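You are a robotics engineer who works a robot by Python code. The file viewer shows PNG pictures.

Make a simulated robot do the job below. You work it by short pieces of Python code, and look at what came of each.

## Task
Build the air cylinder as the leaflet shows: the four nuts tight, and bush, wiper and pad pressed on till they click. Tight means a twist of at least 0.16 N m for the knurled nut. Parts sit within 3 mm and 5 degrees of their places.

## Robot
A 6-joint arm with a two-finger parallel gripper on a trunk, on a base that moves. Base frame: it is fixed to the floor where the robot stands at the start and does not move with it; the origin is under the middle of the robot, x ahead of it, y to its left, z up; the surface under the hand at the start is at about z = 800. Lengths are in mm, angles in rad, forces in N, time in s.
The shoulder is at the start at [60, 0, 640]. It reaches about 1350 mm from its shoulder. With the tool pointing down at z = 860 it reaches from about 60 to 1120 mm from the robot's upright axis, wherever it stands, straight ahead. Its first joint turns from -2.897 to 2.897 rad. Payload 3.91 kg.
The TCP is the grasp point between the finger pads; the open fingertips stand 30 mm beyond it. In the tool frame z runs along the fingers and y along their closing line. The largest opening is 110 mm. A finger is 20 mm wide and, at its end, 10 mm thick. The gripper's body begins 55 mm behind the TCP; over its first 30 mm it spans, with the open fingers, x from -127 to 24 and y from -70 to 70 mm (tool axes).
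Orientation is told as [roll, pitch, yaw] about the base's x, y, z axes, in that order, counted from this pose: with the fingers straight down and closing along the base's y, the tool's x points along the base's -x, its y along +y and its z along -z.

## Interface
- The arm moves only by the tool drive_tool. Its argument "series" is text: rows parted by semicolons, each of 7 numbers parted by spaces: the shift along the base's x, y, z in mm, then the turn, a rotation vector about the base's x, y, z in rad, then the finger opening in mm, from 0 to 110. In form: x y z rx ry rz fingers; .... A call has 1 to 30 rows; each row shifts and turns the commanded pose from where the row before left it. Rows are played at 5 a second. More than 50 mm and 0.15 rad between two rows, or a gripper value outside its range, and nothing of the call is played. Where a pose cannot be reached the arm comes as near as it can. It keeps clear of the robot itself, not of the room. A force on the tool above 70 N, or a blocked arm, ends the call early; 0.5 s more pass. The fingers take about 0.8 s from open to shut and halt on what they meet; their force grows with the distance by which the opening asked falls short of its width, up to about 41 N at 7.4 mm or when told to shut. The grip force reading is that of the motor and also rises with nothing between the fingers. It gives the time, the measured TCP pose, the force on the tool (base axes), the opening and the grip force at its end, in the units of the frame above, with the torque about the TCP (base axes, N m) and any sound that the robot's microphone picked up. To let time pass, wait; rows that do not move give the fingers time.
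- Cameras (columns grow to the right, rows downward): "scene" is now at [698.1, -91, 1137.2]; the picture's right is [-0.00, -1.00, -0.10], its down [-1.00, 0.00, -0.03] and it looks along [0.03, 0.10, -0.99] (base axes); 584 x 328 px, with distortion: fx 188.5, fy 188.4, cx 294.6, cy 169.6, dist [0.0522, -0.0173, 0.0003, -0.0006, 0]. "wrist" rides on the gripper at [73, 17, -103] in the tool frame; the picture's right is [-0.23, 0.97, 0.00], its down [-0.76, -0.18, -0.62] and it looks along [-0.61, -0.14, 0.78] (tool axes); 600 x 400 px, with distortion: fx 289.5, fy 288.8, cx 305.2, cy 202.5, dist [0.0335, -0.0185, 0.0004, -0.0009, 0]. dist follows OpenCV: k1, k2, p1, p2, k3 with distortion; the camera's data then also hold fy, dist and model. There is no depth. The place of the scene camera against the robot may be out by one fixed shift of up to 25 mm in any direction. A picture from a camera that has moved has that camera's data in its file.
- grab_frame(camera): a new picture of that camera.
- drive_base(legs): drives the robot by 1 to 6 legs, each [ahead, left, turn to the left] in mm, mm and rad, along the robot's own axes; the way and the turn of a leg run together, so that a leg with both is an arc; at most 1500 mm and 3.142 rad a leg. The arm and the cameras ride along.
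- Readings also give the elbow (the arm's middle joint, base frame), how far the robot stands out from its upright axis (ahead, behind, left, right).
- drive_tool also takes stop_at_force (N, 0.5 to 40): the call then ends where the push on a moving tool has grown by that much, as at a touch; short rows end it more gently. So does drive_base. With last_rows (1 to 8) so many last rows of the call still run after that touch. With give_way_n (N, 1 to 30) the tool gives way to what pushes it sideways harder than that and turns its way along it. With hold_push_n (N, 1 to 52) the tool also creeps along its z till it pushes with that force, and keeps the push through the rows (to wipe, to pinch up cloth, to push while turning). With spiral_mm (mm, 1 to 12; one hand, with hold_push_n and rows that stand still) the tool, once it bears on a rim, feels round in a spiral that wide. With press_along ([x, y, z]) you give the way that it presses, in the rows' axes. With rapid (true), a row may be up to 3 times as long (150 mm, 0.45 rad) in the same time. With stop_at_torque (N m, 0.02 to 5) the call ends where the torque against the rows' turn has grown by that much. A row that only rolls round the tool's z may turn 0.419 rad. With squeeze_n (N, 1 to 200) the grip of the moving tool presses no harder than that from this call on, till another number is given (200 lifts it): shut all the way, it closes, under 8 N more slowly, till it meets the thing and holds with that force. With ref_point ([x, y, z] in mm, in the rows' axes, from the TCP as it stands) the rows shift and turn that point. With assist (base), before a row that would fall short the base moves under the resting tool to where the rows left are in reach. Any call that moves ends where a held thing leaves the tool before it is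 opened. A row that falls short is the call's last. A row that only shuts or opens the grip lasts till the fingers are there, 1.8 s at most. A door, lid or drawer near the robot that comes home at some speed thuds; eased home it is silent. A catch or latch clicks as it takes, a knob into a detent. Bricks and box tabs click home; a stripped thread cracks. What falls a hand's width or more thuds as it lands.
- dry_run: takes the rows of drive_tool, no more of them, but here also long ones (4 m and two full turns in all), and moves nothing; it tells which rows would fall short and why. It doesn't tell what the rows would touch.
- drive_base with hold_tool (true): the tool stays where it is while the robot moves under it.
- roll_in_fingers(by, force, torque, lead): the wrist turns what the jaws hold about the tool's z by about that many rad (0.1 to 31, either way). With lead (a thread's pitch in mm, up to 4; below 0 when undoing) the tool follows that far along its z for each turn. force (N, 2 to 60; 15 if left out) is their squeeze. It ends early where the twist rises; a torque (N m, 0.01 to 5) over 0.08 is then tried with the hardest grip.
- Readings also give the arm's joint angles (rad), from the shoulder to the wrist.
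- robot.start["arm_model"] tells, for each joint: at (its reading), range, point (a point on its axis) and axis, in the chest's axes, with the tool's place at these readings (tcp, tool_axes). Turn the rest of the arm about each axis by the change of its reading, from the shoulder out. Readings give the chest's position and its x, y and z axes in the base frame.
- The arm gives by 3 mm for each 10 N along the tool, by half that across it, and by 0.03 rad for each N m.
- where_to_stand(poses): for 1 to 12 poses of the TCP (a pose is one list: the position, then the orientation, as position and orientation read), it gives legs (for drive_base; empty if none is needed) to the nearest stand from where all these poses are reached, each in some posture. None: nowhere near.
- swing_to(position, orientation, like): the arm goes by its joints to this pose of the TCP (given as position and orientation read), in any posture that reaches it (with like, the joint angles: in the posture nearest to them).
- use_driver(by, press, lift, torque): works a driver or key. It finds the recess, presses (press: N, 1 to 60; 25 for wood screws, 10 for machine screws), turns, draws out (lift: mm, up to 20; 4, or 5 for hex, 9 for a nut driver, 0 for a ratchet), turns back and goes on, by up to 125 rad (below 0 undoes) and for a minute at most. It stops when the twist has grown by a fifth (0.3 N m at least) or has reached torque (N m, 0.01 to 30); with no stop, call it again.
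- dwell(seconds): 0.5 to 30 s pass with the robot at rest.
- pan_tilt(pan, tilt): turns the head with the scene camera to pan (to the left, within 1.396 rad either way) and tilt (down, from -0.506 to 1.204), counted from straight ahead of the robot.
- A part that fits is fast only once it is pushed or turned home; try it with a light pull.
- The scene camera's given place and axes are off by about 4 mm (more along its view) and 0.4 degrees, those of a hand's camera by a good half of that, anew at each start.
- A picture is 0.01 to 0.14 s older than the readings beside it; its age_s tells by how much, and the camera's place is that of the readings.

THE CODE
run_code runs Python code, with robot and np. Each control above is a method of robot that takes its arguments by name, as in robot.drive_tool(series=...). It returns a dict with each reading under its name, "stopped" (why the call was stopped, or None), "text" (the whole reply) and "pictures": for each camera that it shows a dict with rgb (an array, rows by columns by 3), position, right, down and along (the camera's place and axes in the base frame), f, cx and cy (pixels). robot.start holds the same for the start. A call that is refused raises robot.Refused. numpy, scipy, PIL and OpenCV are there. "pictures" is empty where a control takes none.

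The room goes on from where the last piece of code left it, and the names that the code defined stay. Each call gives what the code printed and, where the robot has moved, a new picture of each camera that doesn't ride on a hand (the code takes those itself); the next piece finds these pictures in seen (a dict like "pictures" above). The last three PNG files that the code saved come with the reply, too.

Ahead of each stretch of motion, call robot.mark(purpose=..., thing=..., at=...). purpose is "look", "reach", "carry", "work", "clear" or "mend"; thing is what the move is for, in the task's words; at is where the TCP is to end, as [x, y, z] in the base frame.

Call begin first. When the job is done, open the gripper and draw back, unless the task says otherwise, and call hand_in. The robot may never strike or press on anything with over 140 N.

Request:
begin()

```text
The code runs in /workdir/runs/start0.
t: 0.0
position: [584.2, -101.4, 1121.4]
orientation: [0.0, 0.001, 0.001]
force: [0.1, 0.3, 0.0]
moment: [0.01, 0.0, 0.0]
gripper_width: 109.9
grasp_force: 0.1
joint angles: [0.192, -0.093, 0.0, 1.574, 0.0, 1.658, -0.192]
elbow: [51.2, 1.5, 1235.6]
robot x, y, heading: [0.4, -2.1, -0.001]
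stands out: [714.0, 305.0, 305.0, 305.0]
chest position: [62.2, 1.1, 640.2]
chest axes: [[1.0, 0.0, -0.0025], [0.0, 1.0, 0.0003], [0.0025, -0.0003, 1.0]]
head pan, tilt: [0.096, -0.026]
at 0 s; pictures: scene
```

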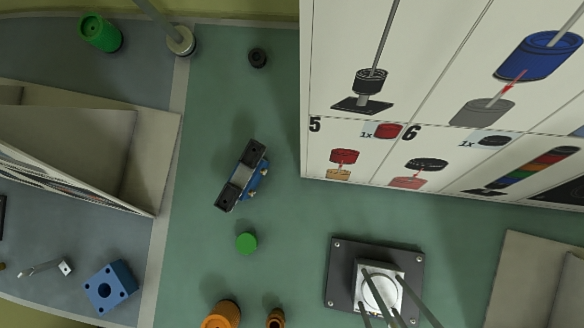

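```python
import numpy as np, cv2
from PIL import Image
def show(d, depth=0):
    for k,v in d.items():
        if isinstance(v,dict):
            print(' '*depth+k+':'); show(v,depth+2)
        elif isinstance(v,np.ndarray) and v.size>30: print(' '*depth+k, v.shape)
        else: print(' '*depth+k, v)
show(robot.start)
r=robot.grab_frame(camera='wrist'); show(r)
Image.fromarray(r['pictures']['wrist']['rgb']).resize((1500,1000),Image.LANCZOS).save('w.png')
s=robot.grab_frame(camera='scene')
Image.fromarray(s['pictures']['scene']['rgb']).resize((1752,984),Image.LANCZOS).save('s.png')
print([m for m in dir(robot) if not m.startswith('_')])
```

```text
stopped None
text t: 0.0
position: [584.2, -101.4, 1121.4]
orientation: [0.0, 0.001, 0.001]
force: [0.1, 0.3, 0.0]
moment: [0.01, 0.0, 0.0]
gripper_width: 109.9
grasp_force: 0.1
joint angles: [0.192, -0.093, 0.0, 1.574, 0.0, 1.658, -0.192]
elbow: [51.2, 1.5, 1235.6]
robot x, y, heading: [0.4, -2.1, -0.001]
stands out: [714.0, 305.0, 305.0, 305.0]
chest position: [62.2, 1.1, 640.2]
chest axes: [[1.0, 0.0, -0.0025], [0.0, 1.0, 0.0003], [0.0025, -0.0003, 1.0]]
head pan, tilt: [0.096, -0.026]
t 0.0
position [584.2, -101.4, 1121.4]
orientation [0.0, 0.001, 0.001]
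force [0.1, 0.3, 0.0]
moment [0.01, 0.0, 0.0]
gripper_width 109.9
grasp_force 0.1
joint angles [0.192, -0.093, 0.0, 1.574, 0.0, 1.658, -0.192]
elbow [51.2, 1.5, 1235.6]
robot x, y, heading [0.4, -2.1, -0.001]
stands out [714.0, 305.0, 305.0, 305.0]
chest position [62.2, 1.1, 640.2]
chest axes [[1.0, 0.0, -0.0025], [0.0, 1.0, 0.0003], [0.0025, -0.0003, 1.0]]
head pan, tilt [0.096, -0.026]
pictures:
  scene:
    position [ 698.1  -91.  1137.2]
    right [-1.000e-04 -9.953e-01 -9.680e-02]
    down [-0.9997  0.0026 -0.0251]
    along [ 0.0253  0.0967 -0.995 ]
    f 188.5
    cx 294.6
    cy 169.6
    fy 188.4
    dist [ 0.0522 -0.0173  0.0003 -0.0006  0.    ]
    model radial
    age_s 0.021
    rgb (328, 584, 3)
  wrist:
    position [ 513.2  -84.3 1224.9]
    right [2.268e-01 9.739e-01 9.000e-04]
    down [ 0.761  -0.1778  0.6239]
    along [ 0.6078 -0.1408 -0.7816]
    f 289.5
    cx 305.2
    cy 202.5
    fy 288.8
    dist [ 0.0335 -0.0185  0.0004 -0.0009  0.    ]
    model radial
    age_s 0.023
    rgb (400, 600, 3)
arm_model:
  at [0.19251, -0.09338, 0.0, 1.57499, 0.00017, 1.65841, -0.19251]
  range [[-2.86234, 2.86234], [-1.46608, 2.05949], [0.0, 0.0], [0.03491, 2.56563], [-2.86234, 2.86234], [-2.00713, 2.00713], [-3.00197, 3.00197]]
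  point [[-1.2, 0.1, -149.3], [-1.6, 0.2, 0.7], [-18.3, 3.4, 177.7], [-12.2, 2.1, 595.2], [154.8, -30.4, 657.3], [518.5, -101.3, 691.3], [518.8, -101.3, 621.3]]
  axis [[0.0025, -0.0003, -1.0], [0.1913, 0.9815, 0.0002], [0.0, 0.0, 0.0], [0.1913, 0.9815, 0.0002], [0.9774, -0.1905, 0.0915], [0.1913, 0.9815, 0.0004], [0.0041, -0.0004, -1.0]]
  slides [False, False, False, False, False, False, False]
  tcp [519.4, -101.4, 486.3]
  tool_axes [[-1.0, 0.0, -0.0041], [0.0, 1.0, -0.0004], [0.0041, -0.0004, -1.0]]
stopped None
text taken
taken 
pictures:
  wrist:
    position [ 513.2  -84.3 1224.9]
    right [2.268e-01 9.739e-01 9.000e-04]
    down [ 0.761  -0.1778  0.6239]
    along [ 0.6078 -0.1408 -0.7816]
    f 289.5
    cx 305.2
    cy 202.5
    fy 288.8
    dist [ 0.0335 -0.0185  0.0004 -0.0009  0.    ]
    model radial
    age_s 0.023
    rgb (400, 600, 3)
['Refused', 'start']
at 0 s; pictures: w.png, s.png
```

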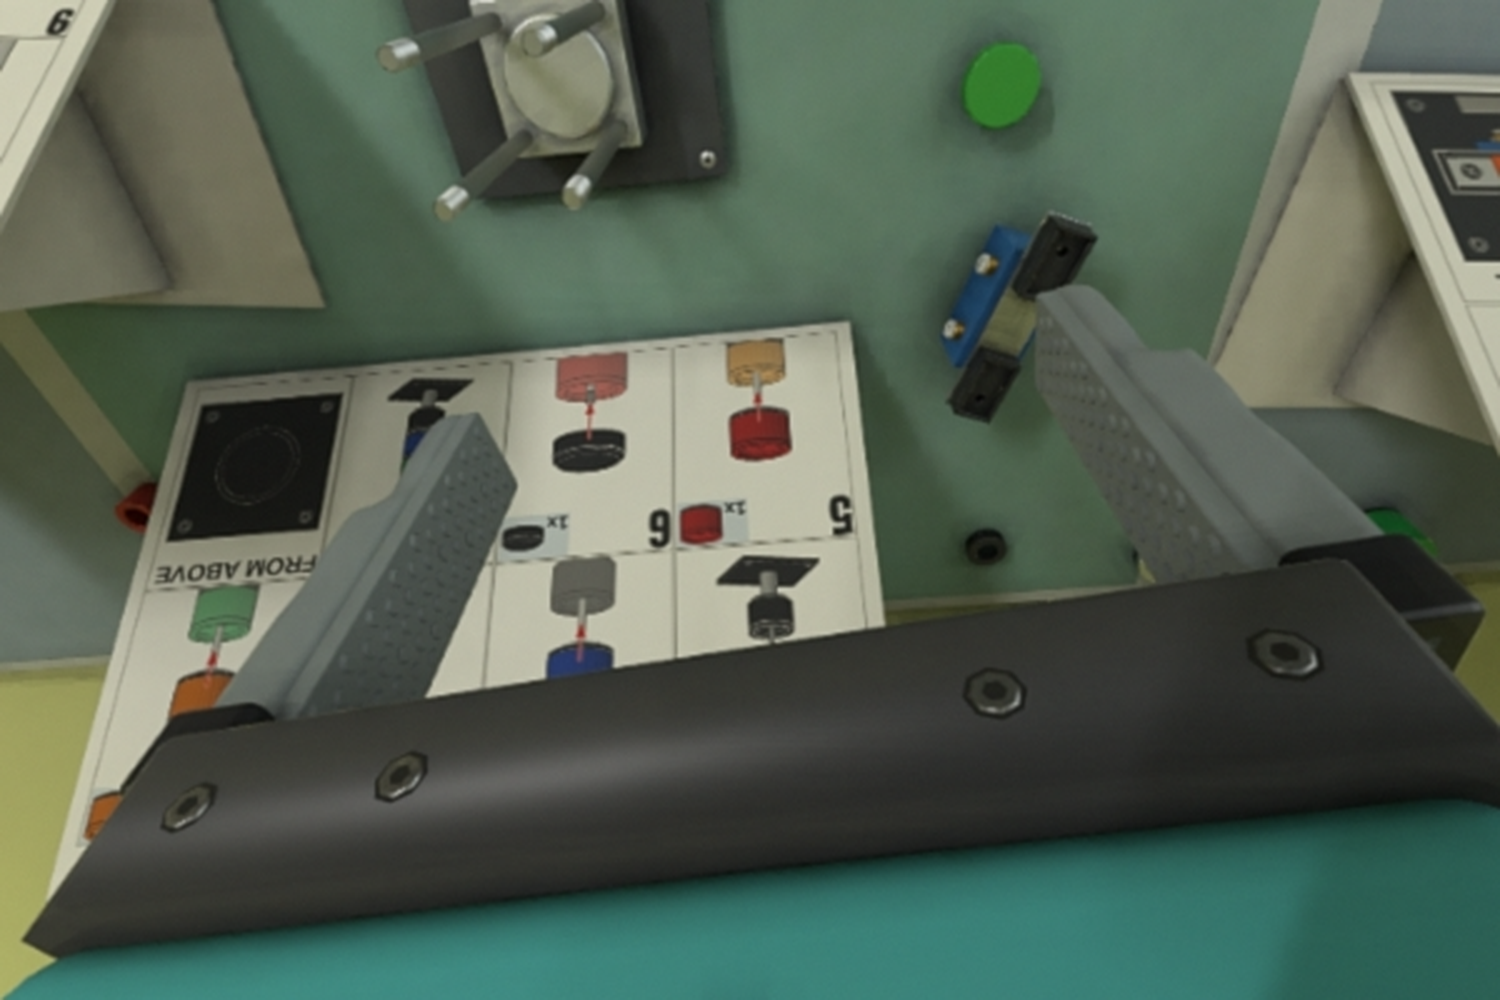

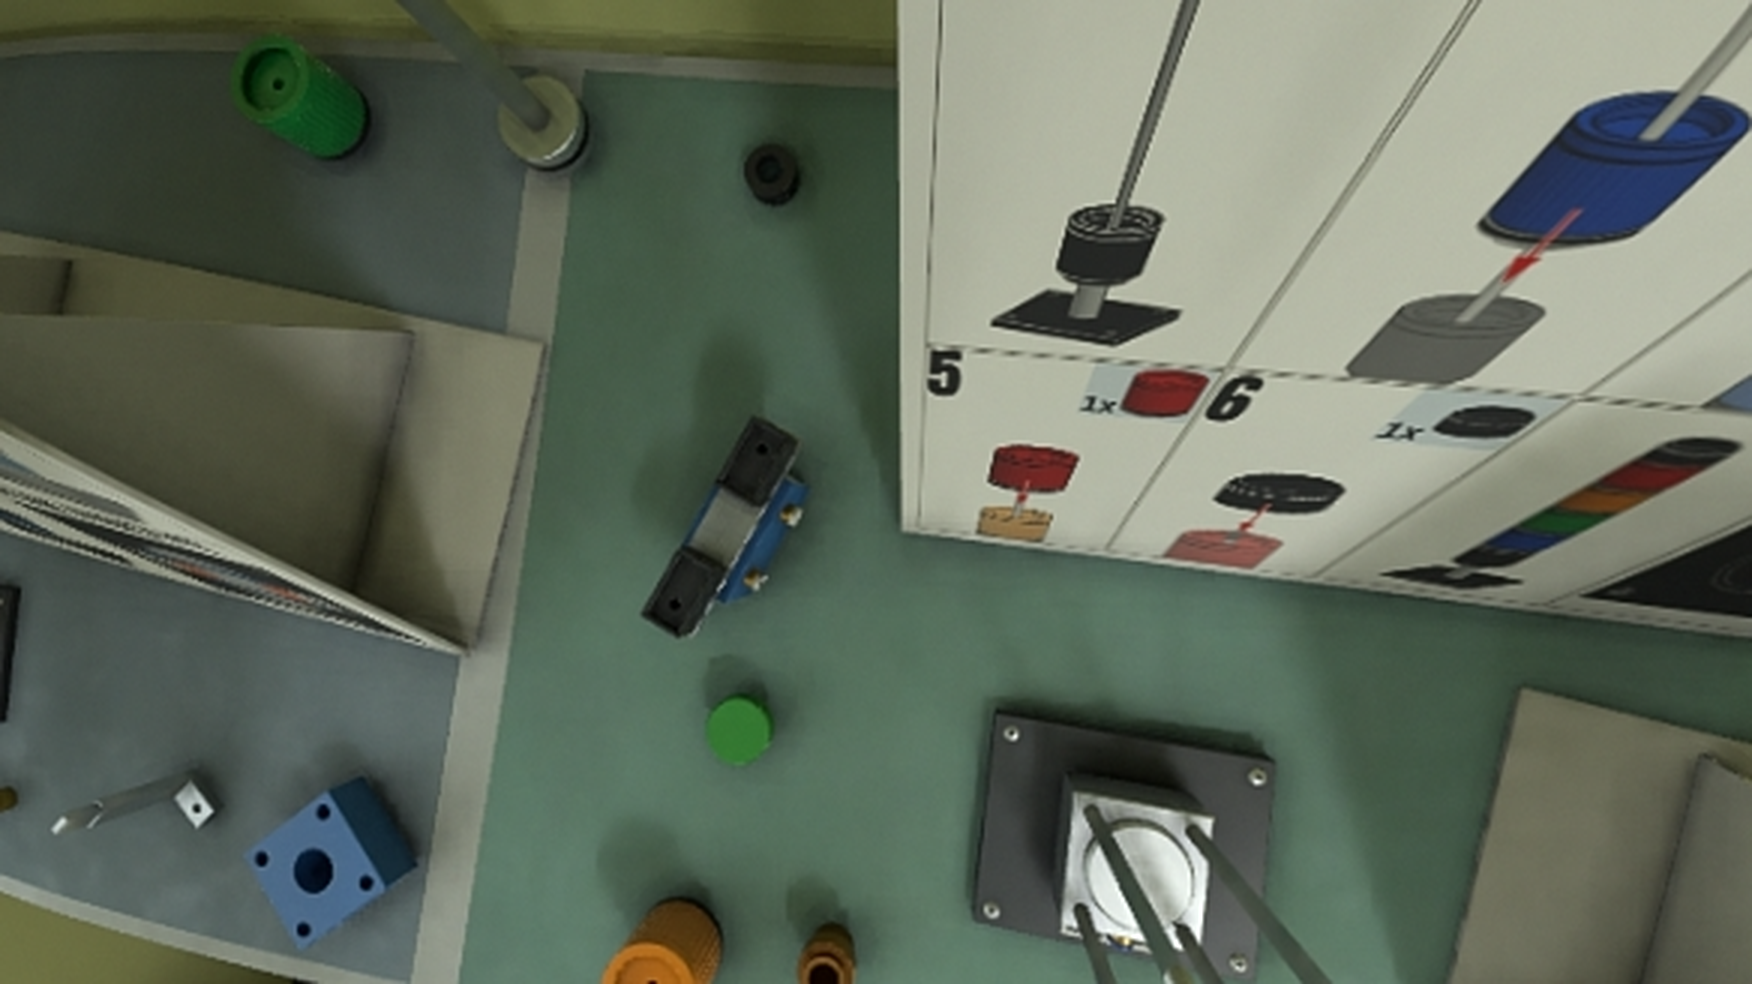

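```python
import pickle, os
PICS={}
def cam_K(p):
    return np.array([[p['f'],0,p['cx']],[0,p.get('fy',p['f']),p['cy']],[0,0,1.0]]), np.array(p['dist'],float)
def cam_R(p):
    R=np.array([p['right'],p['down'],p['along']],float)
    U,_,Vt=np.linalg.svd(R); return U@Vt
def proj(p,X):
    X=np.atleast_2d(np.array(X,float)); K,d=cam_K(p); R=cam_R(p)
    Xc=(X-np.array(p['position']))@R.T
    uv,_=cv2.projectPoints(Xc,np.zeros(3),np.zeros(3),K,d); return uv.reshape(-1,2)
def ray(p,uv):
    K,d=cam_K(p); uv=np.array(uv,float).reshape(-1,1,2)
    n=cv2.undistortPointsIter(uv,K,d,None,None,(cv2.TERM_CRITERIA_COUNT+cv2.TERM_CRITERIA_EPS,50,1e-10)).reshape(-1,2)
    v=np.c_[n,np.ones(len(n))]@cam_R(p); return v/np.linalg.norm(v,axis=1,keepdims=True)
def onz(p,uv,z):
    v=ray(p,uv); o=np.array(p['position'],float); t=(z-o[2])/v[:,2]; return o+v*t[:,None]
def tri(obs):
    A=np.zeros((3,3)); b=np.zeros(3); L=[]
    for p,uv in obs:
        v=ray(p,uv)[0]; o=np.array(p['position'],float); M=np.eye(3)-np.outer(v,v); A+=M; b+=M@o; L.append((M,o))
    X=np.linalg.solve(A,b); return X,[round(float(np.linalg.norm(M@(X-o))),2) for M,o in L]
def save(p,name,scale=3,box=None):
    im=p['rgb'] if isinstance(p,dict) else p
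    if box: im=im[box[1]:box[3],box[0]:box[2]]
    Image.fromarray(im).resize((int(im.shape[1]*scale),int(im.shape[0]*scale)),Image.LANCZOS).save(name)
def grab(cam,key=None,n=1):
    ps=[robot.grab_frame(camera=cam)['pictures'][cam] for i in range(n)]
    p=dict(ps[-1])
    if n>1: p['rgb']=np.clip(np.mean([q['rgb'].astype(float) for q in ps],0)+.5,0,255).astype(np.uint8)
    if key: PICS[key]=p
    return p
PICS['s0']=grab('scene',n=4); PICS['w0']=grab('wrist',n=4)
robot.mark(purpose='look',thing='leaflet and parts',at=[584,-101,1121])
r=robot.pan_tilt(pan=0.0,tilt=0.6); print(r['text'])
p=grab('scene','s1',4); show({k:v for k,v in p.items()}); save(p,'s1.png')
```

```text
t: 1.4
position: [584.4, -101.7, 1121.2]
orientation: [0.0, 0.001, 0.001]
force: [0.6, 0.7, 0.2]
moment: [-0.05, 0.01, 0.05]
gripper_width: 109.9
grasp_force: 0.1
joint angles: [0.194, -0.093, 0.0, 1.574, 0.0, 1.66, -0.194]
elbow: [51.2, 1.5, 1235.6]
robot x, y, heading: [0.4, -2.1, -0.001]
stands out: [695.0, 305.0, 305.0, 305.0]
chest position: [62.2, 1.1, 640.2]
chest axes: [[1.0, 0.0, -0.0025], [0.0, 1.0, 0.0003], [0.0025, -0.0003, 1.0]]
head pan, tilt: [0.01, 0.539]
cut short: leg 1
position [ 631.9 -101.3 1139.5]
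right [-1.000e-04 -9.999e-01 -1.130e-02]
down [-0.8567 -0.0058  0.5158]
along [-0.5158  0.0097 -0.8566]
f 188.5
cx 294.6
cy 169.6
fy 188.4
dist [ 0.0522 -0.0173  0.0003 -0.0006  0.    ]
model radial
age_s 0.034
rgb (328, 584, 3)
at 1 s; pictures: scene, s1.png
```

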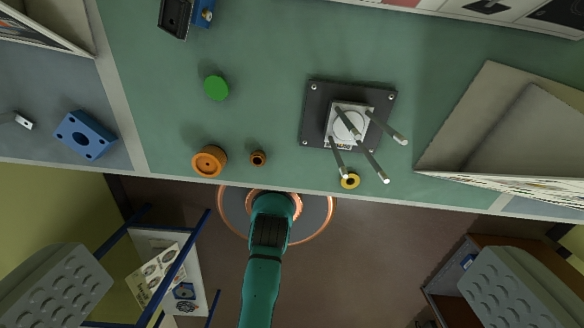

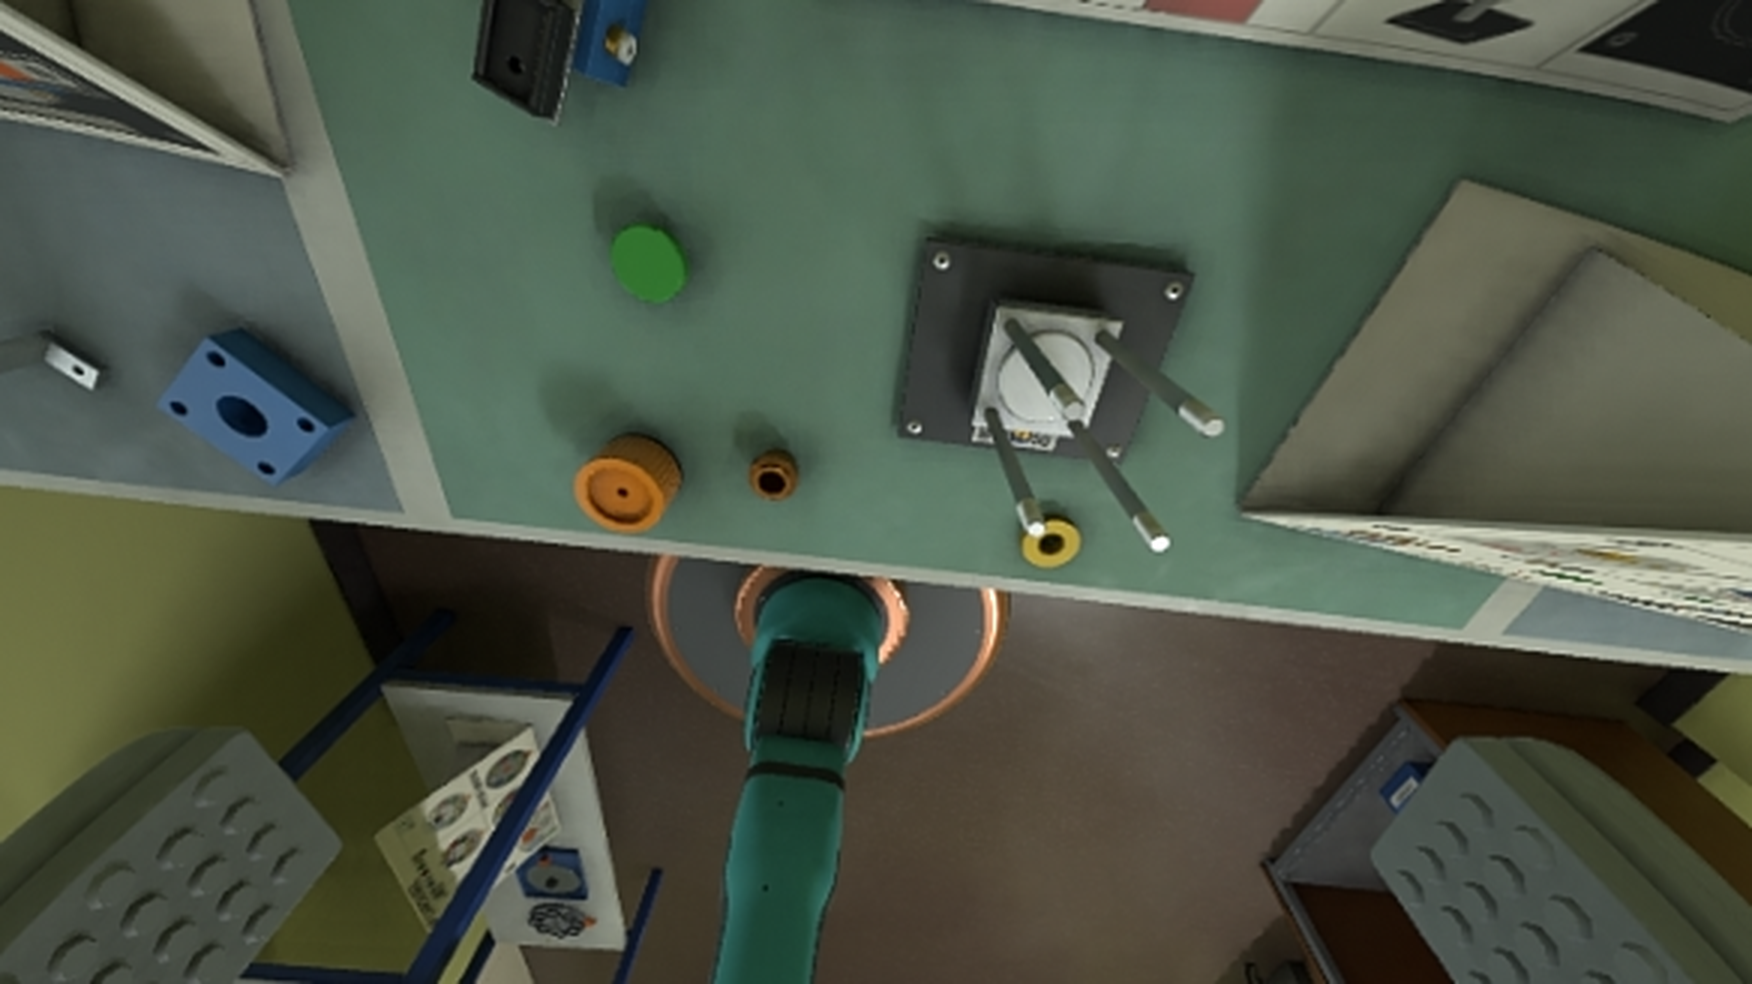

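```python
r=robot.pan_tilt(pan=0.8,tilt=0.1); print(r['text'])
p=grab('scene','s2',4); print(p['position'],p['along']); save(p,'s2.png')
r=robot.pan_tilt(pan=-0.8,tilt=0.1); print(r['text'])
p=grab('scene','s3',4); print(p['position'],p['along']); save(p,'s3.png')
```

```text
t: 2.9
position: [584.4, -101.7, 1121.2]
orientation: [0.0, 0.001, 0.001]
force: [-0.6, -0.4, -0.6]
moment: [0.0, -0.01, 0.01]
gripper_width: 109.9
grasp_force: 0.1
joint angles: [0.194, -0.093, 0.0, 1.574, 0.0, 1.66, -0.194]
elbow: [51.2, 1.5, 1235.6]
robot x, y, heading: [0.4, -2.1, -0.001]
stands out: [708.0, 305.0, 305.0, 305.0]
chest position: [62.2, 1.1, 640.2]
chest axes: [[1.0, 0.0, -0.0025], [0.0, 1.0, 0.0003], [0.0025, -0.0003, 1.0]]
head pan, tilt: [0.801, 0.099]
[ 683.7  -17.7 1169.7] [-0.0998  0.7147 -0.6923]
t: 5.0
position: [584.4, -101.7, 1121.2]
orientation: [0.0, 0.001, 0.001]
force: [0.0, -0.4, -0.2]
moment: [0.01, 0.04, -0.02]
gripper_width: 109.9
grasp_force: 0.1
joint angles: [0.194, -0.093, 0.0, 1.574, 0.0, 1.66, -0.194]
elbow: [51.2, 1.5, 1235.6]
robot x, y, heading: [0.4, -2.1, -0.001]
stands out: [708.0, 305.0, 305.0, 305.0]
chest position: [62.2, 1.1, 640.2]
chest axes: [[1.0, 0.0, -0.0025], [0.0, 1.0, 0.0003], [0.0025, -0.0003, 1.0]]
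head pan, tilt: [-0.798, 0.098]
[ 683.7 -187.  1169.4] [-0.0998 -0.7119 -0.6951]
at 5 s; pictures: scene, s2.png, s3.png
```

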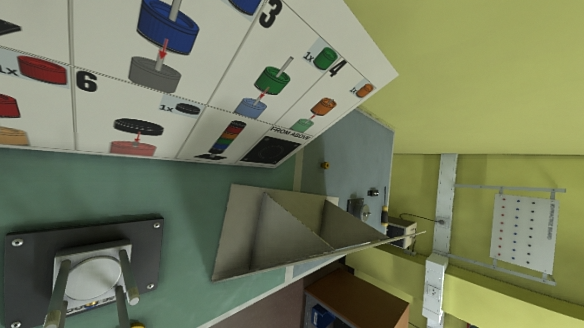

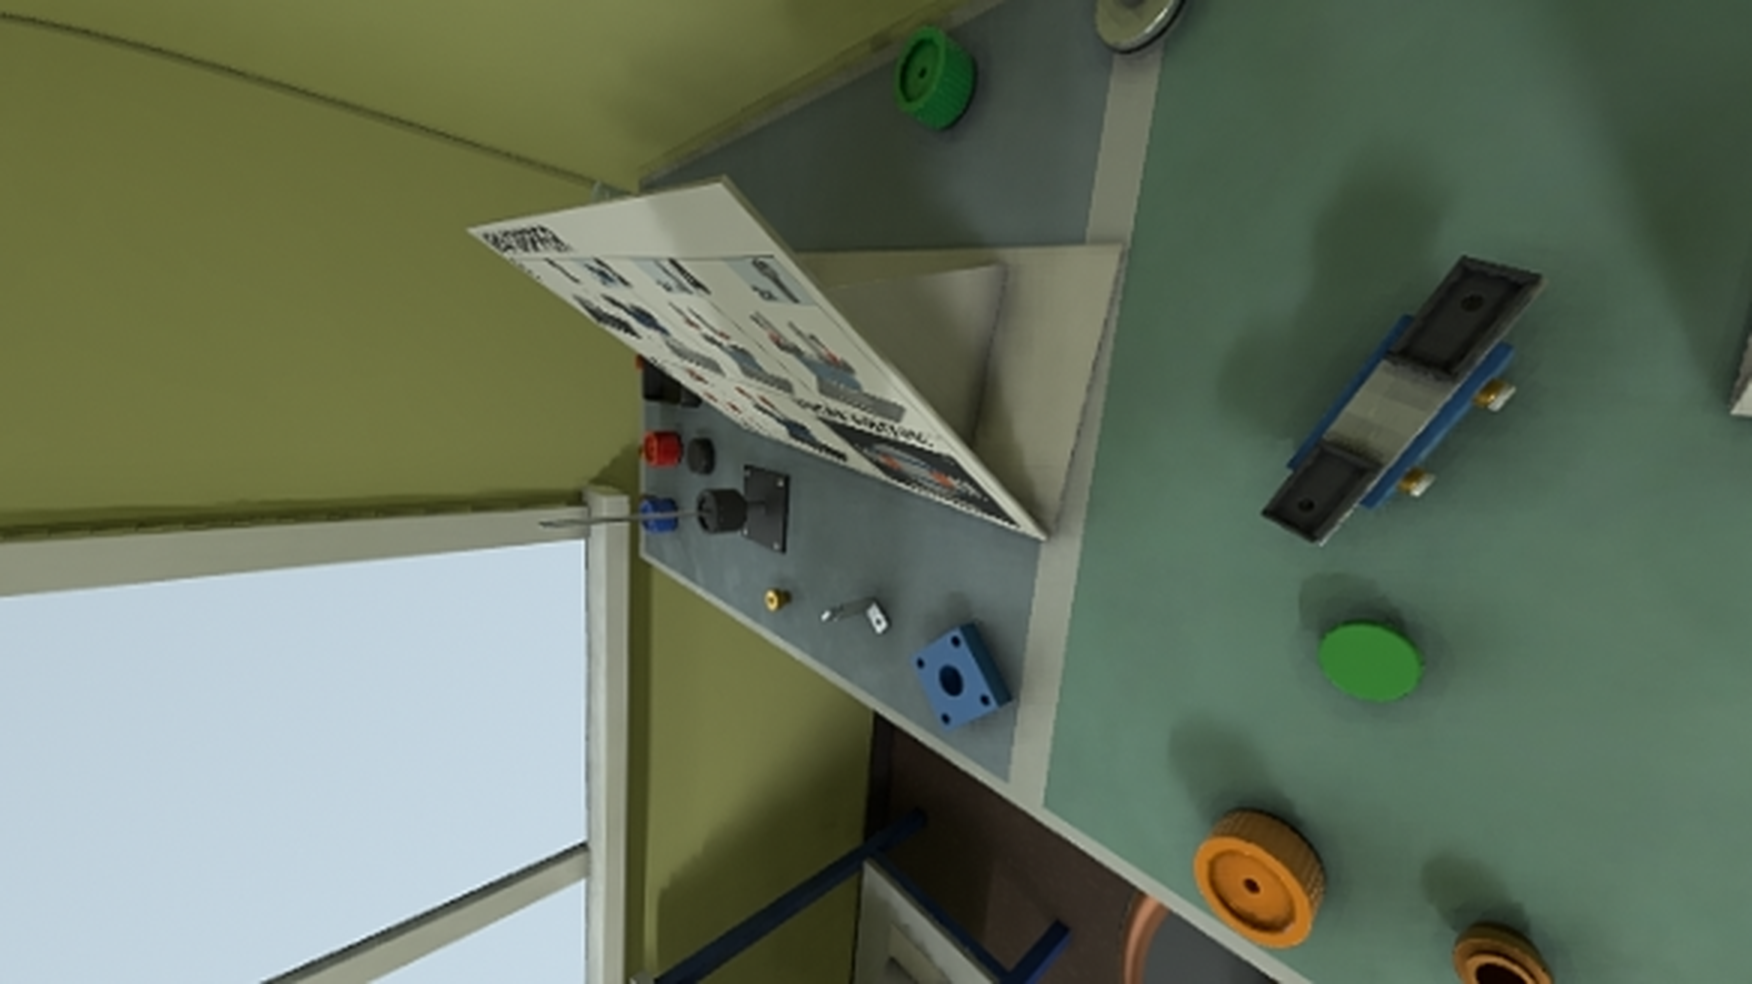

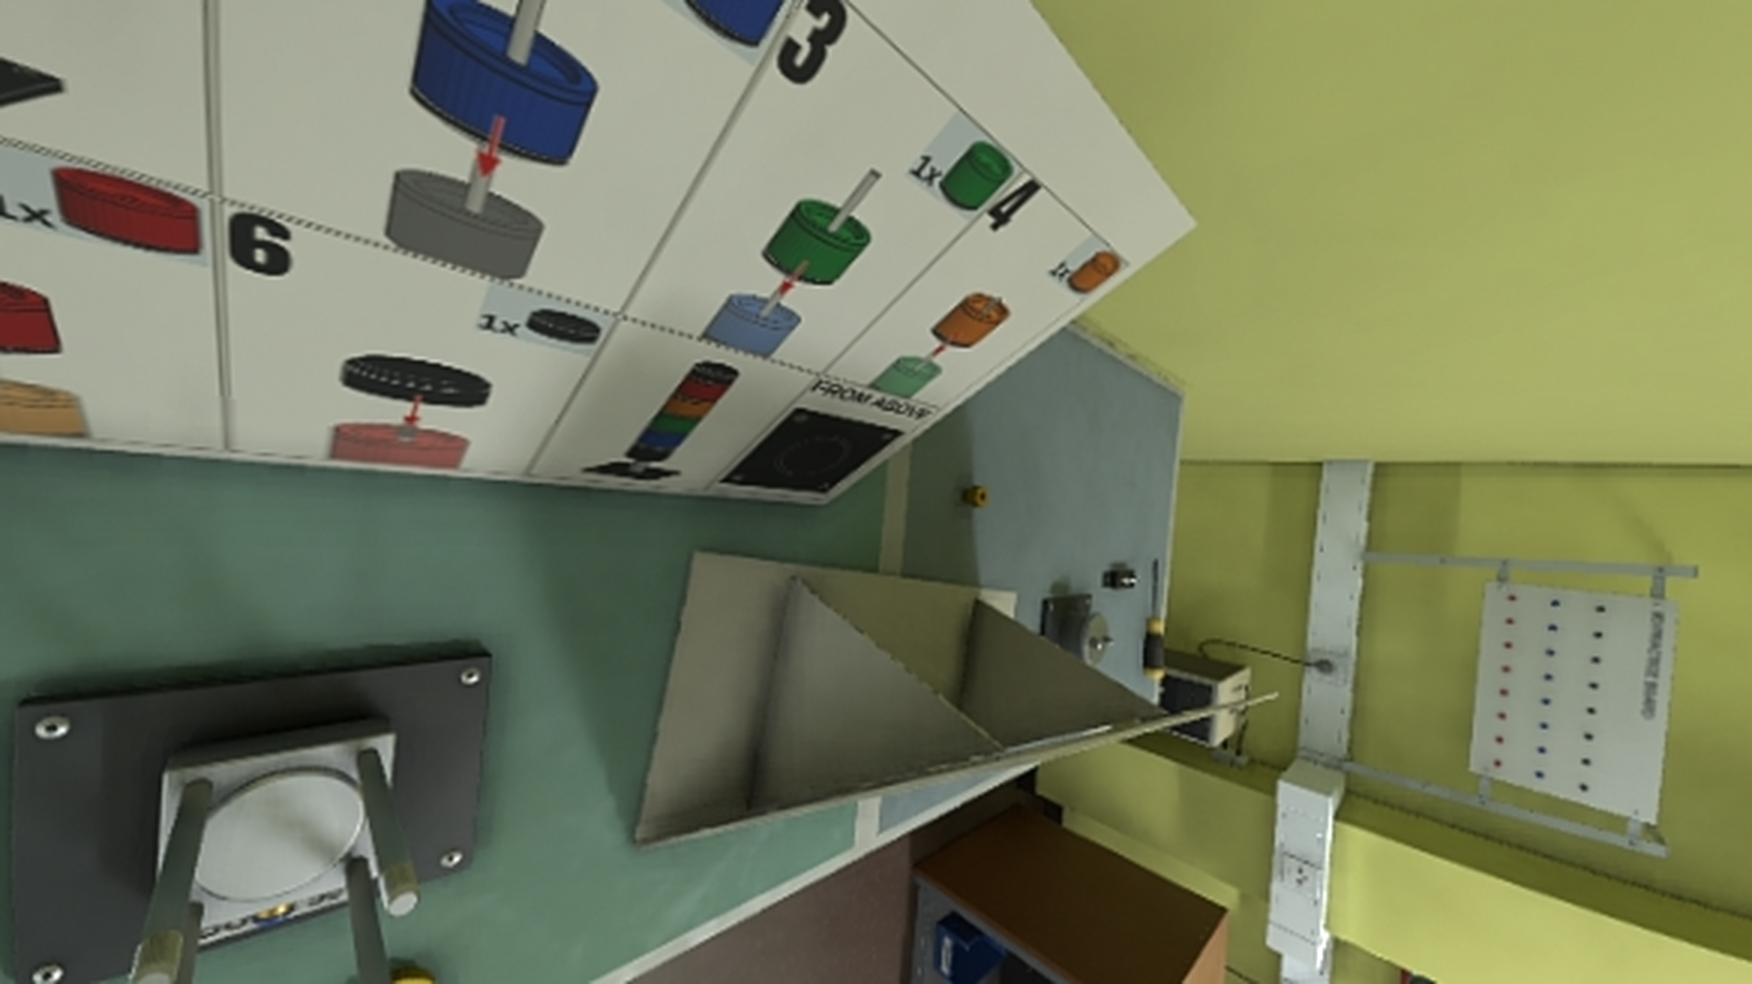

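```python
def ortho(p,x0,x1,y0,y1,z=800,res=1.0):
    xs=np.arange(x1,x0,-res); ys=np.arange(y1,y0,-res)
    X,Y=np.meshgrid(xs,ys,indexing='ij'); P=np.c_[X.ravel(),Y.ravel(),np.full(X.size,z)]
    return sample(p,P,X.shape)
def sample(p,P,shape):
    Xc=(P-np.array(p['position']))@cam_R(p).T
    K,d=cam_K(p); zz=np.maximum(Xc[:,2],1e-3); a=Xc[:,0]/zz; b=Xc[:,1]/zz; r2=a*a+b*b
    k=1+d[0]*r2+d[1]*r2*r2
    u=K[0,0]*(a*k+2*d[2]*a*b+d[3]*(r2+2*a*a))+K[0,2]; v=K[1,1]*(b*k+d[2]*(r2+2*b*b)+2*d[3]*a*b)+K[1,2]
    bad=(Xc[:,2]<1)|(r2>3.6); u[bad]=-100
    return cv2.remap(p['rgb'],u.reshape(shape).astype(np.float32),v.reshape(shape).astype(np.float32),cv2.INTER_CUBIC)
def grid(im,x0,x1,y0,y1,res,step=100):
    im=im.copy()
    for x in range(int(np.ceil(x0/step))*step,int(x1),step):
        r=int((x1-x)/res); cv2.line(im,(0,r),(im.shape[1],r),(255,255,255),1); cv2.putText(im,str(x),(2,r-2),0,0.45,(255,255,0),1)
    for y in range(int(np.ceil(y0/step))*step,int(y1),step):
        c=int((y1-y)/res); cv2.line(im,(c,0),(c,im.shape[0]),(255,255,255),1); cv2.putText(im,str(y),(c+2,12),0,0.45,(255,255,0),1)
    return im
B=(250,1100,-1300,1300)
ims=[grid(ortho(PICS[k],*B,res=1.5),*B,1.5) for k in ['s0','s1','s2','s3']]
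Image.fromarray(np.vstack(ims[:2])).save('a.png'); Image.fromarray(np.vstack(ims[2:])).save('b.png')
```

```text
at 5 s; pictures: a.png, b.png
```

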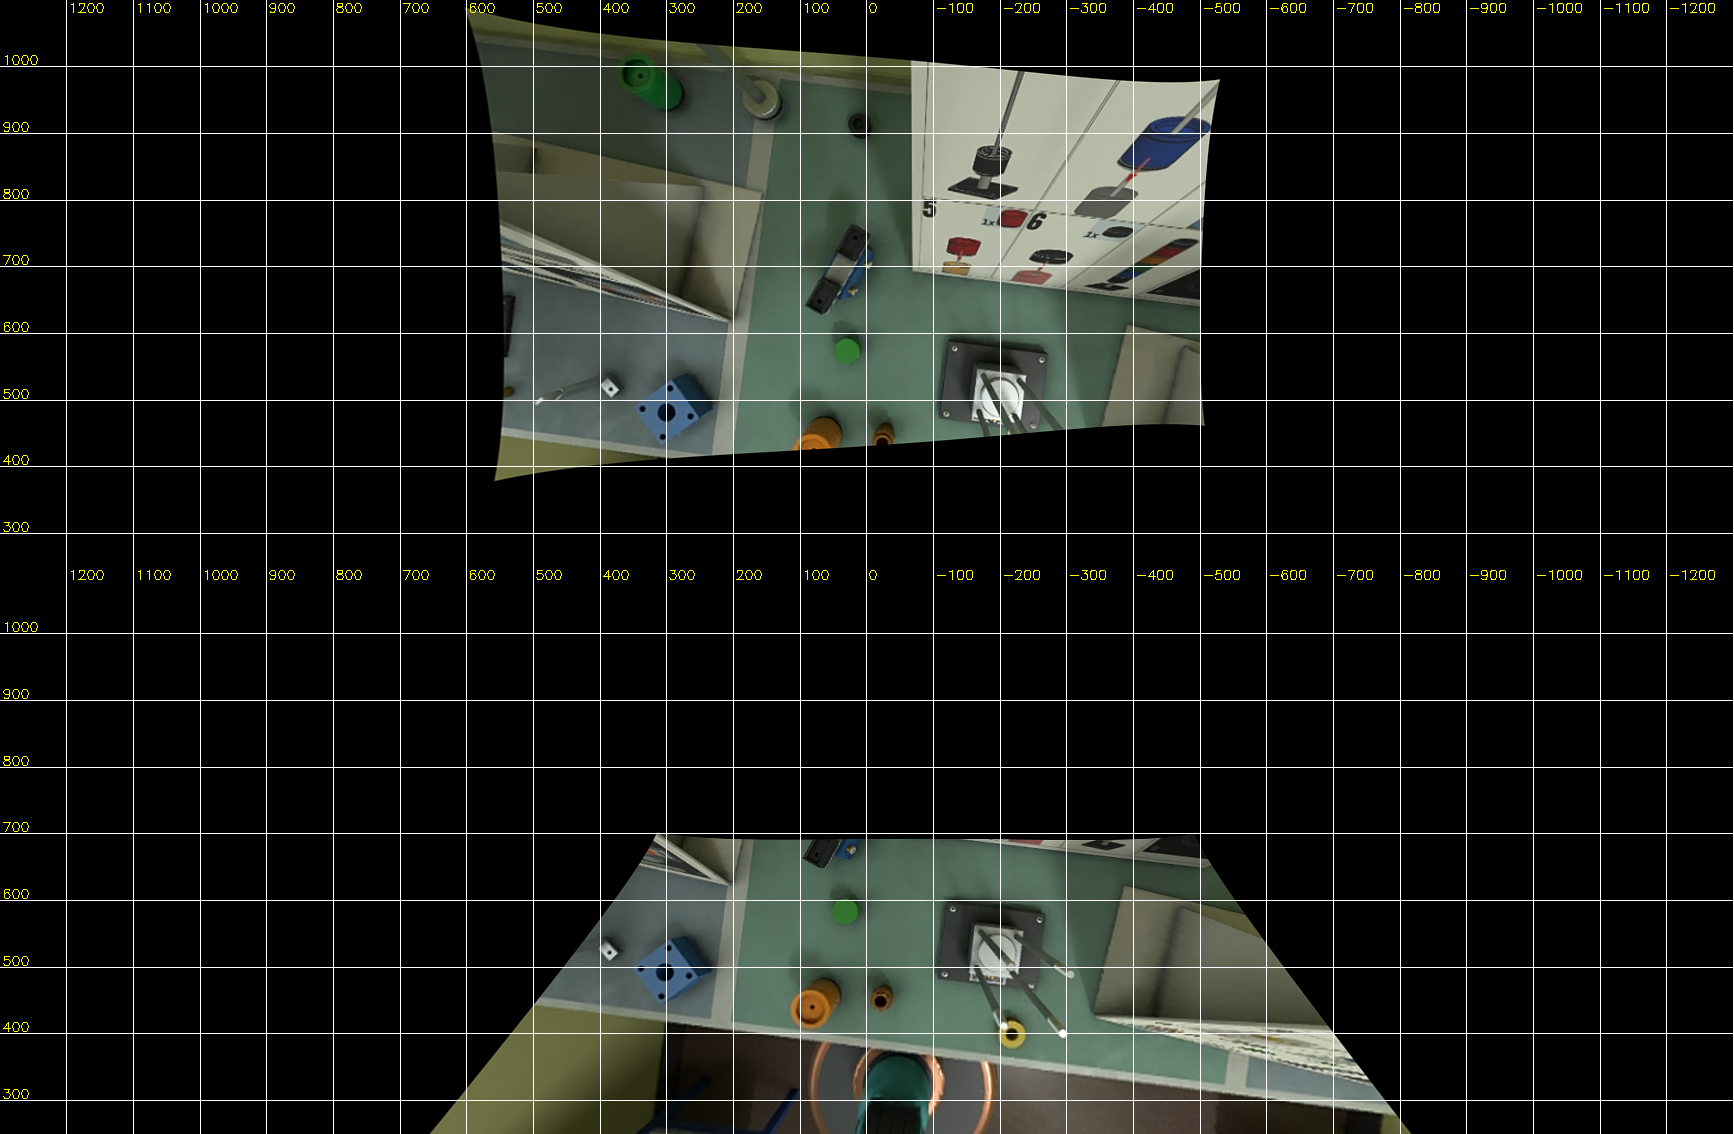

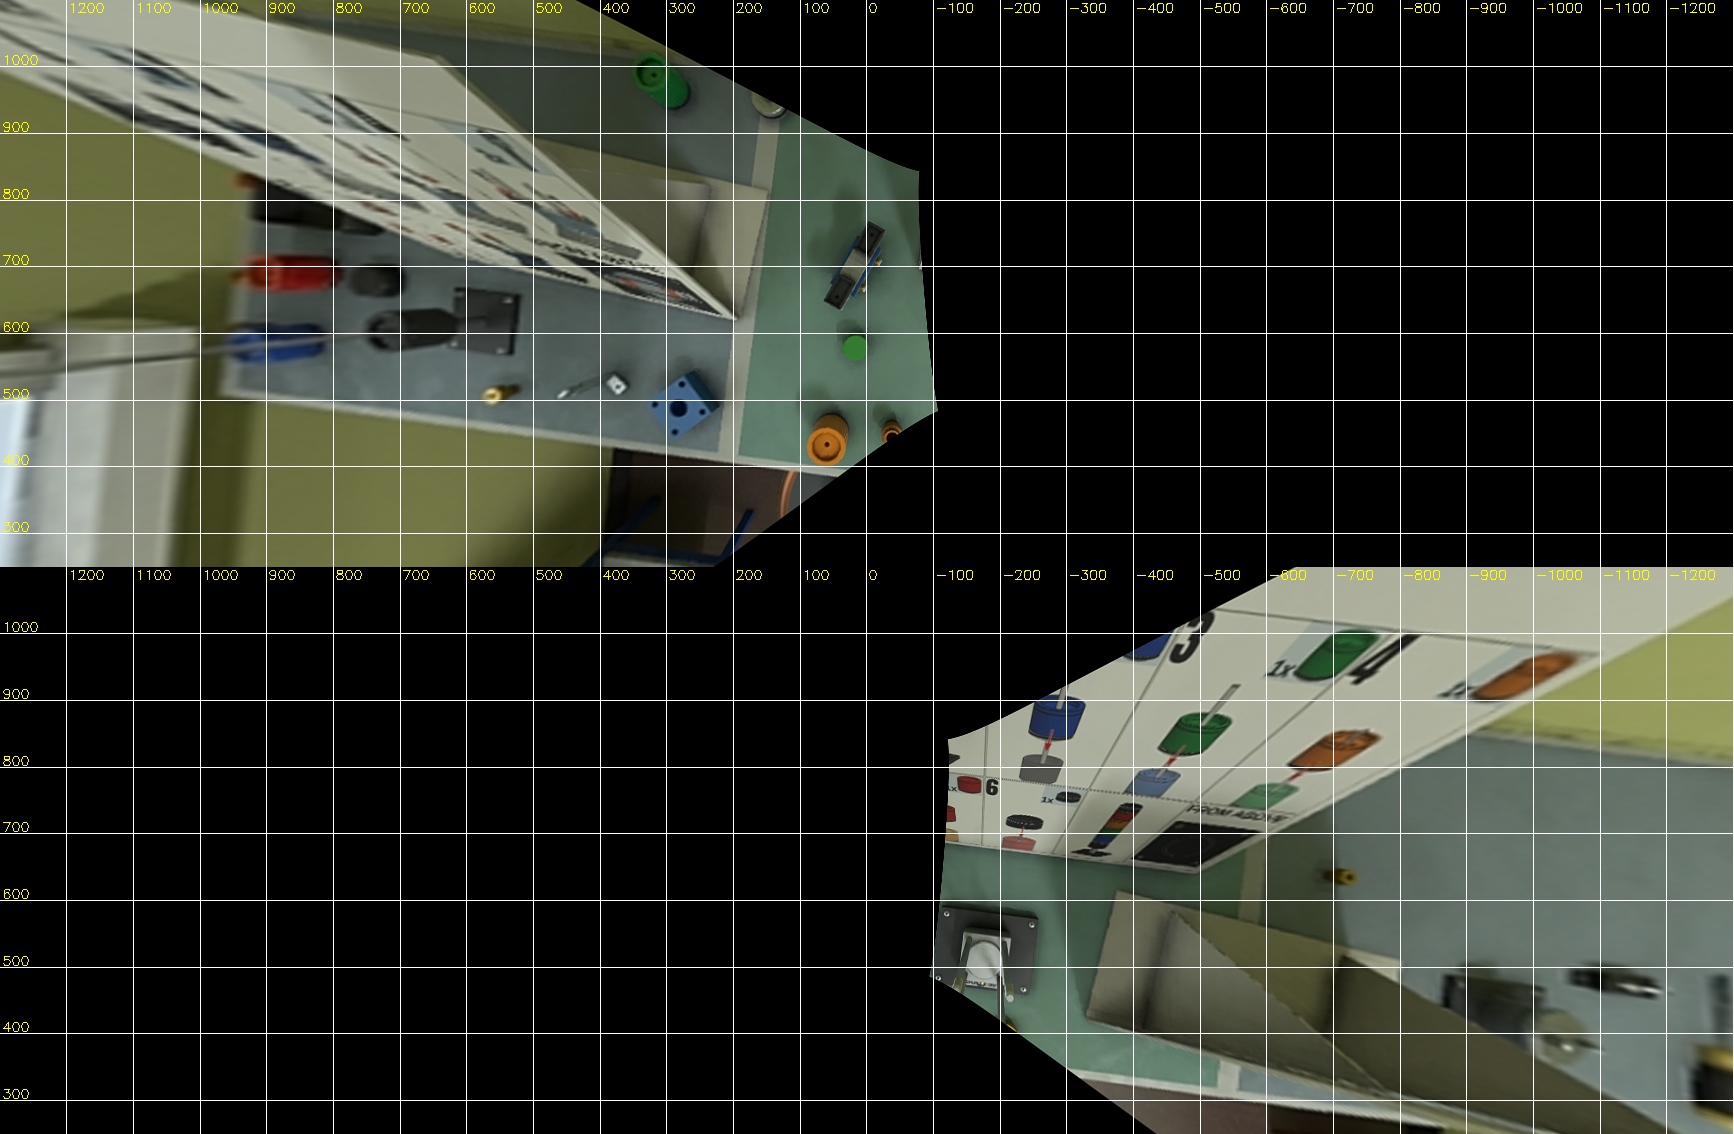

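```python
from scipy.spatial.transform import Rotation as Rot, Slerp
def onplane(p,uv,P0,n):
    v=ray(p,uv); o=np.array(p['position'],float); t=((np.array(P0)-o)@n)/(v@n); return o+v*t[:,None]
BL=onz(PICS['s0'],[903/3,530/3],800)[0]; BR=onz(PICS['s3'],[825/3,503/3],800)[0]
e=(BR-BL)/np.linalg.norm(BR-BL); TR=onplane(PICS['s3'],[1195/3,225/3],BR,e)[0]
print('signal',BL,BR,TR,np.linalg.norm(BR-BL),np.linalg.norm(TR-BR))
print('right stand', onz(PICS['s3'],[[637/3,845/3],[694/3,552/3],[1015/3,592/3]],800), onz(PICS['s1'],[[1243/3,515/3],[1463/3,180/3]],800))
A=onz(PICS['s2'],[[1045/3,540/3],[1125/3,245/3]],800); print('left',A)
e2=np.cross(A[1]-A[0],[0,0,1]); e2/=np.linalg.norm(e2); print(e2,onplane(PICS['s2'],[724/3,178/3],A[0],e2))
R0=np.diag([-1.,1,-1])
def rpy2R(o): return Rot.from_euler('xyz',o).as_matrix()@R0
def R2rpy(R): return Rot.from_matrix(R@R0.T).as_euler('xyz')
ST={'r':r,'open':110}
def cur():
    r=ST['r']; return np.array(r['position'],float), rpy2R(r['orientation'])
def brief(r):
    print('t',r.get('t'),'pos',r.get('position'),'ori',r.get('orientation'),'F',r.get('force'),'M',r.get('moment'),'w',r.get('gripper_width'),'g',r.get('grasp_force'),'stop',r.get('stopped'))
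    known=('t:','position','orientation','force:','moment','gripper_width','grasp_force','elbow','robot x','stands out','chest','head pan')
    for l in r['text'].split('\n'):
        if not l.startswith(known): print('   ',l)
def plan(wps,v=40,w=0.13,start=None,blend=35,ease=True):
    """wps: list of (pos, rpy or None, opening or None). Returns rows + poses along a rounded path."""
    p,R=start if start else cur(); o=ST['open']
    Ps=[p];Rs=[R];Os=[o]
    for wp in wps:
        Ps.append(np.array(wp[0],float)); Rs.append(Rs[-1] if len(wp)<2 or wp[1] is None else (wp[1] if np.shape(wp[1])==(3,3) else rpy2R(wp[1]))); Os.append(Os[-1] if len(wp)<3 or wp[2] is None else wp[2])
    c=[0]
    for i in range(1,len(Ps)):
        c.append(c[-1]+max(np.linalg.norm(Ps[i]-Ps[i-1])/v,Rot.from_matrix(Rs[i]@Rs[i-1].T).magnitude()/w,1e-3))
    c=np.array(c); T=c[-1]; Ps=np.array(Ps)
    def posat(s):
        q=np.array([np.interp(s,c,Ps[:,k]) for k in range(3)])
        for i in range(1,len(Ps)-1):
            va=(Ps[i]-Ps[i-1])/(c[i]-c[i-1]); vb=(Ps[i+1]-Ps[i])/(c[i+1]-c[i])
            h=min(blend/v,0.5*(c[i]-c[i-1]),0.5*(c[i+1]-c[i]))
            d=h-abs(s-c[i])
            if d>0: q=q+(vb-va)*d*d/(4*h)
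        return q
    n=int(np.ceil(T))+(2 if ease and T>1.0 else 0); n=max(n,1)
    wt=np.ones(n)
    if ease and n>=4: wt[0]=wt[-1]=0.33; wt[1]=wt[-2]=0.67
    elif ease and n==3: wt[0]=wt[-1]=0.6
    ss=np.minimum(np.cumsum(wt)/wt.sum()*T,T); sl=Slerp(c,Rot.from_matrix(np.array(Rs)))
    rows=[];poses=[];pp,RR=p,R
    for s in ss:
        q=posat(s); Q=sl(s).as_matrix(); rv=Rot.from_matrix(Q@RR.T).as_rotvec()
        rows.append(list(q-pp)+list(rv)+[float(np.interp(s,c,Os))]); poses.append((q,Q)); pp,RR=q,Q
    return rows,poses
def ser(rows): return '; '.join('%.2f %.2f %.2f %.5f %.5f %.5f %.1f'%tuple(r) for r in rows)
def drive(rows,quiet=False,**kw):
    for i in range(0,len(rows),30):
        r=robot.drive_tool(series=ser(rows[i:i+30]),**kw); ST['r']=r; ST['open']=rows[i:i+30][-1][6]
        if r['stopped']: break
    if not quiet: brief(r)
    return r
def go(wps,v=40,w=0.13,blend=35,quiet=False,**kw):
    rows,_=plan(wps,v,w,blend=blend); return drive(rows,quiet,**kw)
def dry(wps,v=40,w=0.13,start=None):
    rows,_=plan(wps,v,w,start=start); print(len(rows),'rows'); 
    r=robot.dry_run(series=ser(rows[:30])); print(r['text']); return r
dry([([330,-200,1150],[0,-0.4,-0.1]),([170,-490,1000],[0,-0.95,-0.24])])
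```

```text
signal [693.97294108 -69.72656095 800.        ] [ 640.67242317 -493.98686764  800.        ] [ 797.11922169 -513.64153544 1069.23896783] 427.59531456866426 312.0120647172284
right stand [[ 422.31606885 -330.75005143  800.        ]
 [ 613.7649785  -375.45096488  800.        ]
 [ 509.15050943 -800.91966507  800.        ]] [[ 424.20736755 -344.63465778  800.        ]
 [ 621.6329905  -387.4197666   800.        ]]
left [[619.54324103 194.90471649 800.        ]
 [812.14338428 146.27912301 800.        ]]
[-0.24478817 -0.96957658  0.        ] [[ 770.64236219  156.75685057 1071.51709001]]
18 rows
every row is in reach
at 5 s; pictures: scene
```

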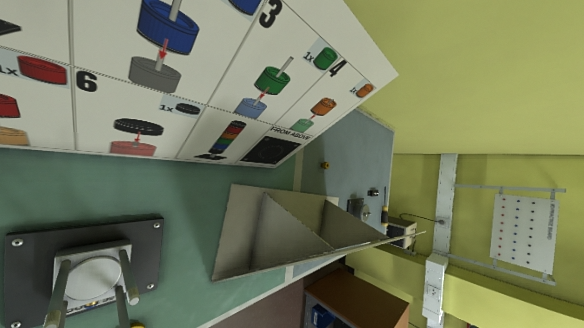

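```python
robot.mark(purpose='look',thing='leaflet',at=[213,-507,960])
r=robot.pan_tilt(pan=0.0,tilt=0.0); ST['r']=r
r=go([([320,-210,1150],[0,-0.45,-0.1]),([213,-507,960],[0,-1.0,-0.24])],blend=90)
print(r['text'])
p=grab('scene','s4',6); print(p['position'],p['along']); save(p,'s4.png')
p=grab('wrist','w4',6); save(p['rgb'][::-1,::-1],'w4.png',2.5)
```

```text
t 11.6 pos [211.8, -506.2, 959.6] ori [0.006, -0.996, -0.243] F [0.8, -0.4, 0.3] M [0.0, -0.03, -0.02] w 109.9 g 0.1 stop None
    joint angles: [1.606, -0.182, 0.0, 2.129, 1.077, 1.206, -1.792]
    joints allow a turn about the tool's z of: [4.712, -1.222]
t: 11.6
position: [211.8, -506.2, 959.6]
orientation: [0.006, -0.996, -0.243]
force: [0.8, -0.4, 0.3]
moment: [0.0, -0.03, -0.02]
gripper_width: 109.9
grasp_force: 0.1
joint angles: [1.606, -0.182, 0.0, 2.129, 1.077, 1.206, -1.792]
elbow: [61.6, 62.4, 1229.6]
joints allow a turn about the tool's z of: [4.712, -1.222]
robot x, y, heading: [0.4, -2.1, -0.001]
stands out: [305.0, 305.0, 305.0, 576.0]
chest position: [61.2, -0.0, 638.6]
chest axes: [[1.0, 0.0, -0.001], [0.0, 1.0, 0.0011], [0.001, -0.0011, 1.0]]
head pan, tilt: [0.002, 0.002]
[ 258.9 -517.  1060. ] [ 0.8153 -0.1954 -0.545 ]
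at 12 s; pictures: scene, s4.png, w4.png
```

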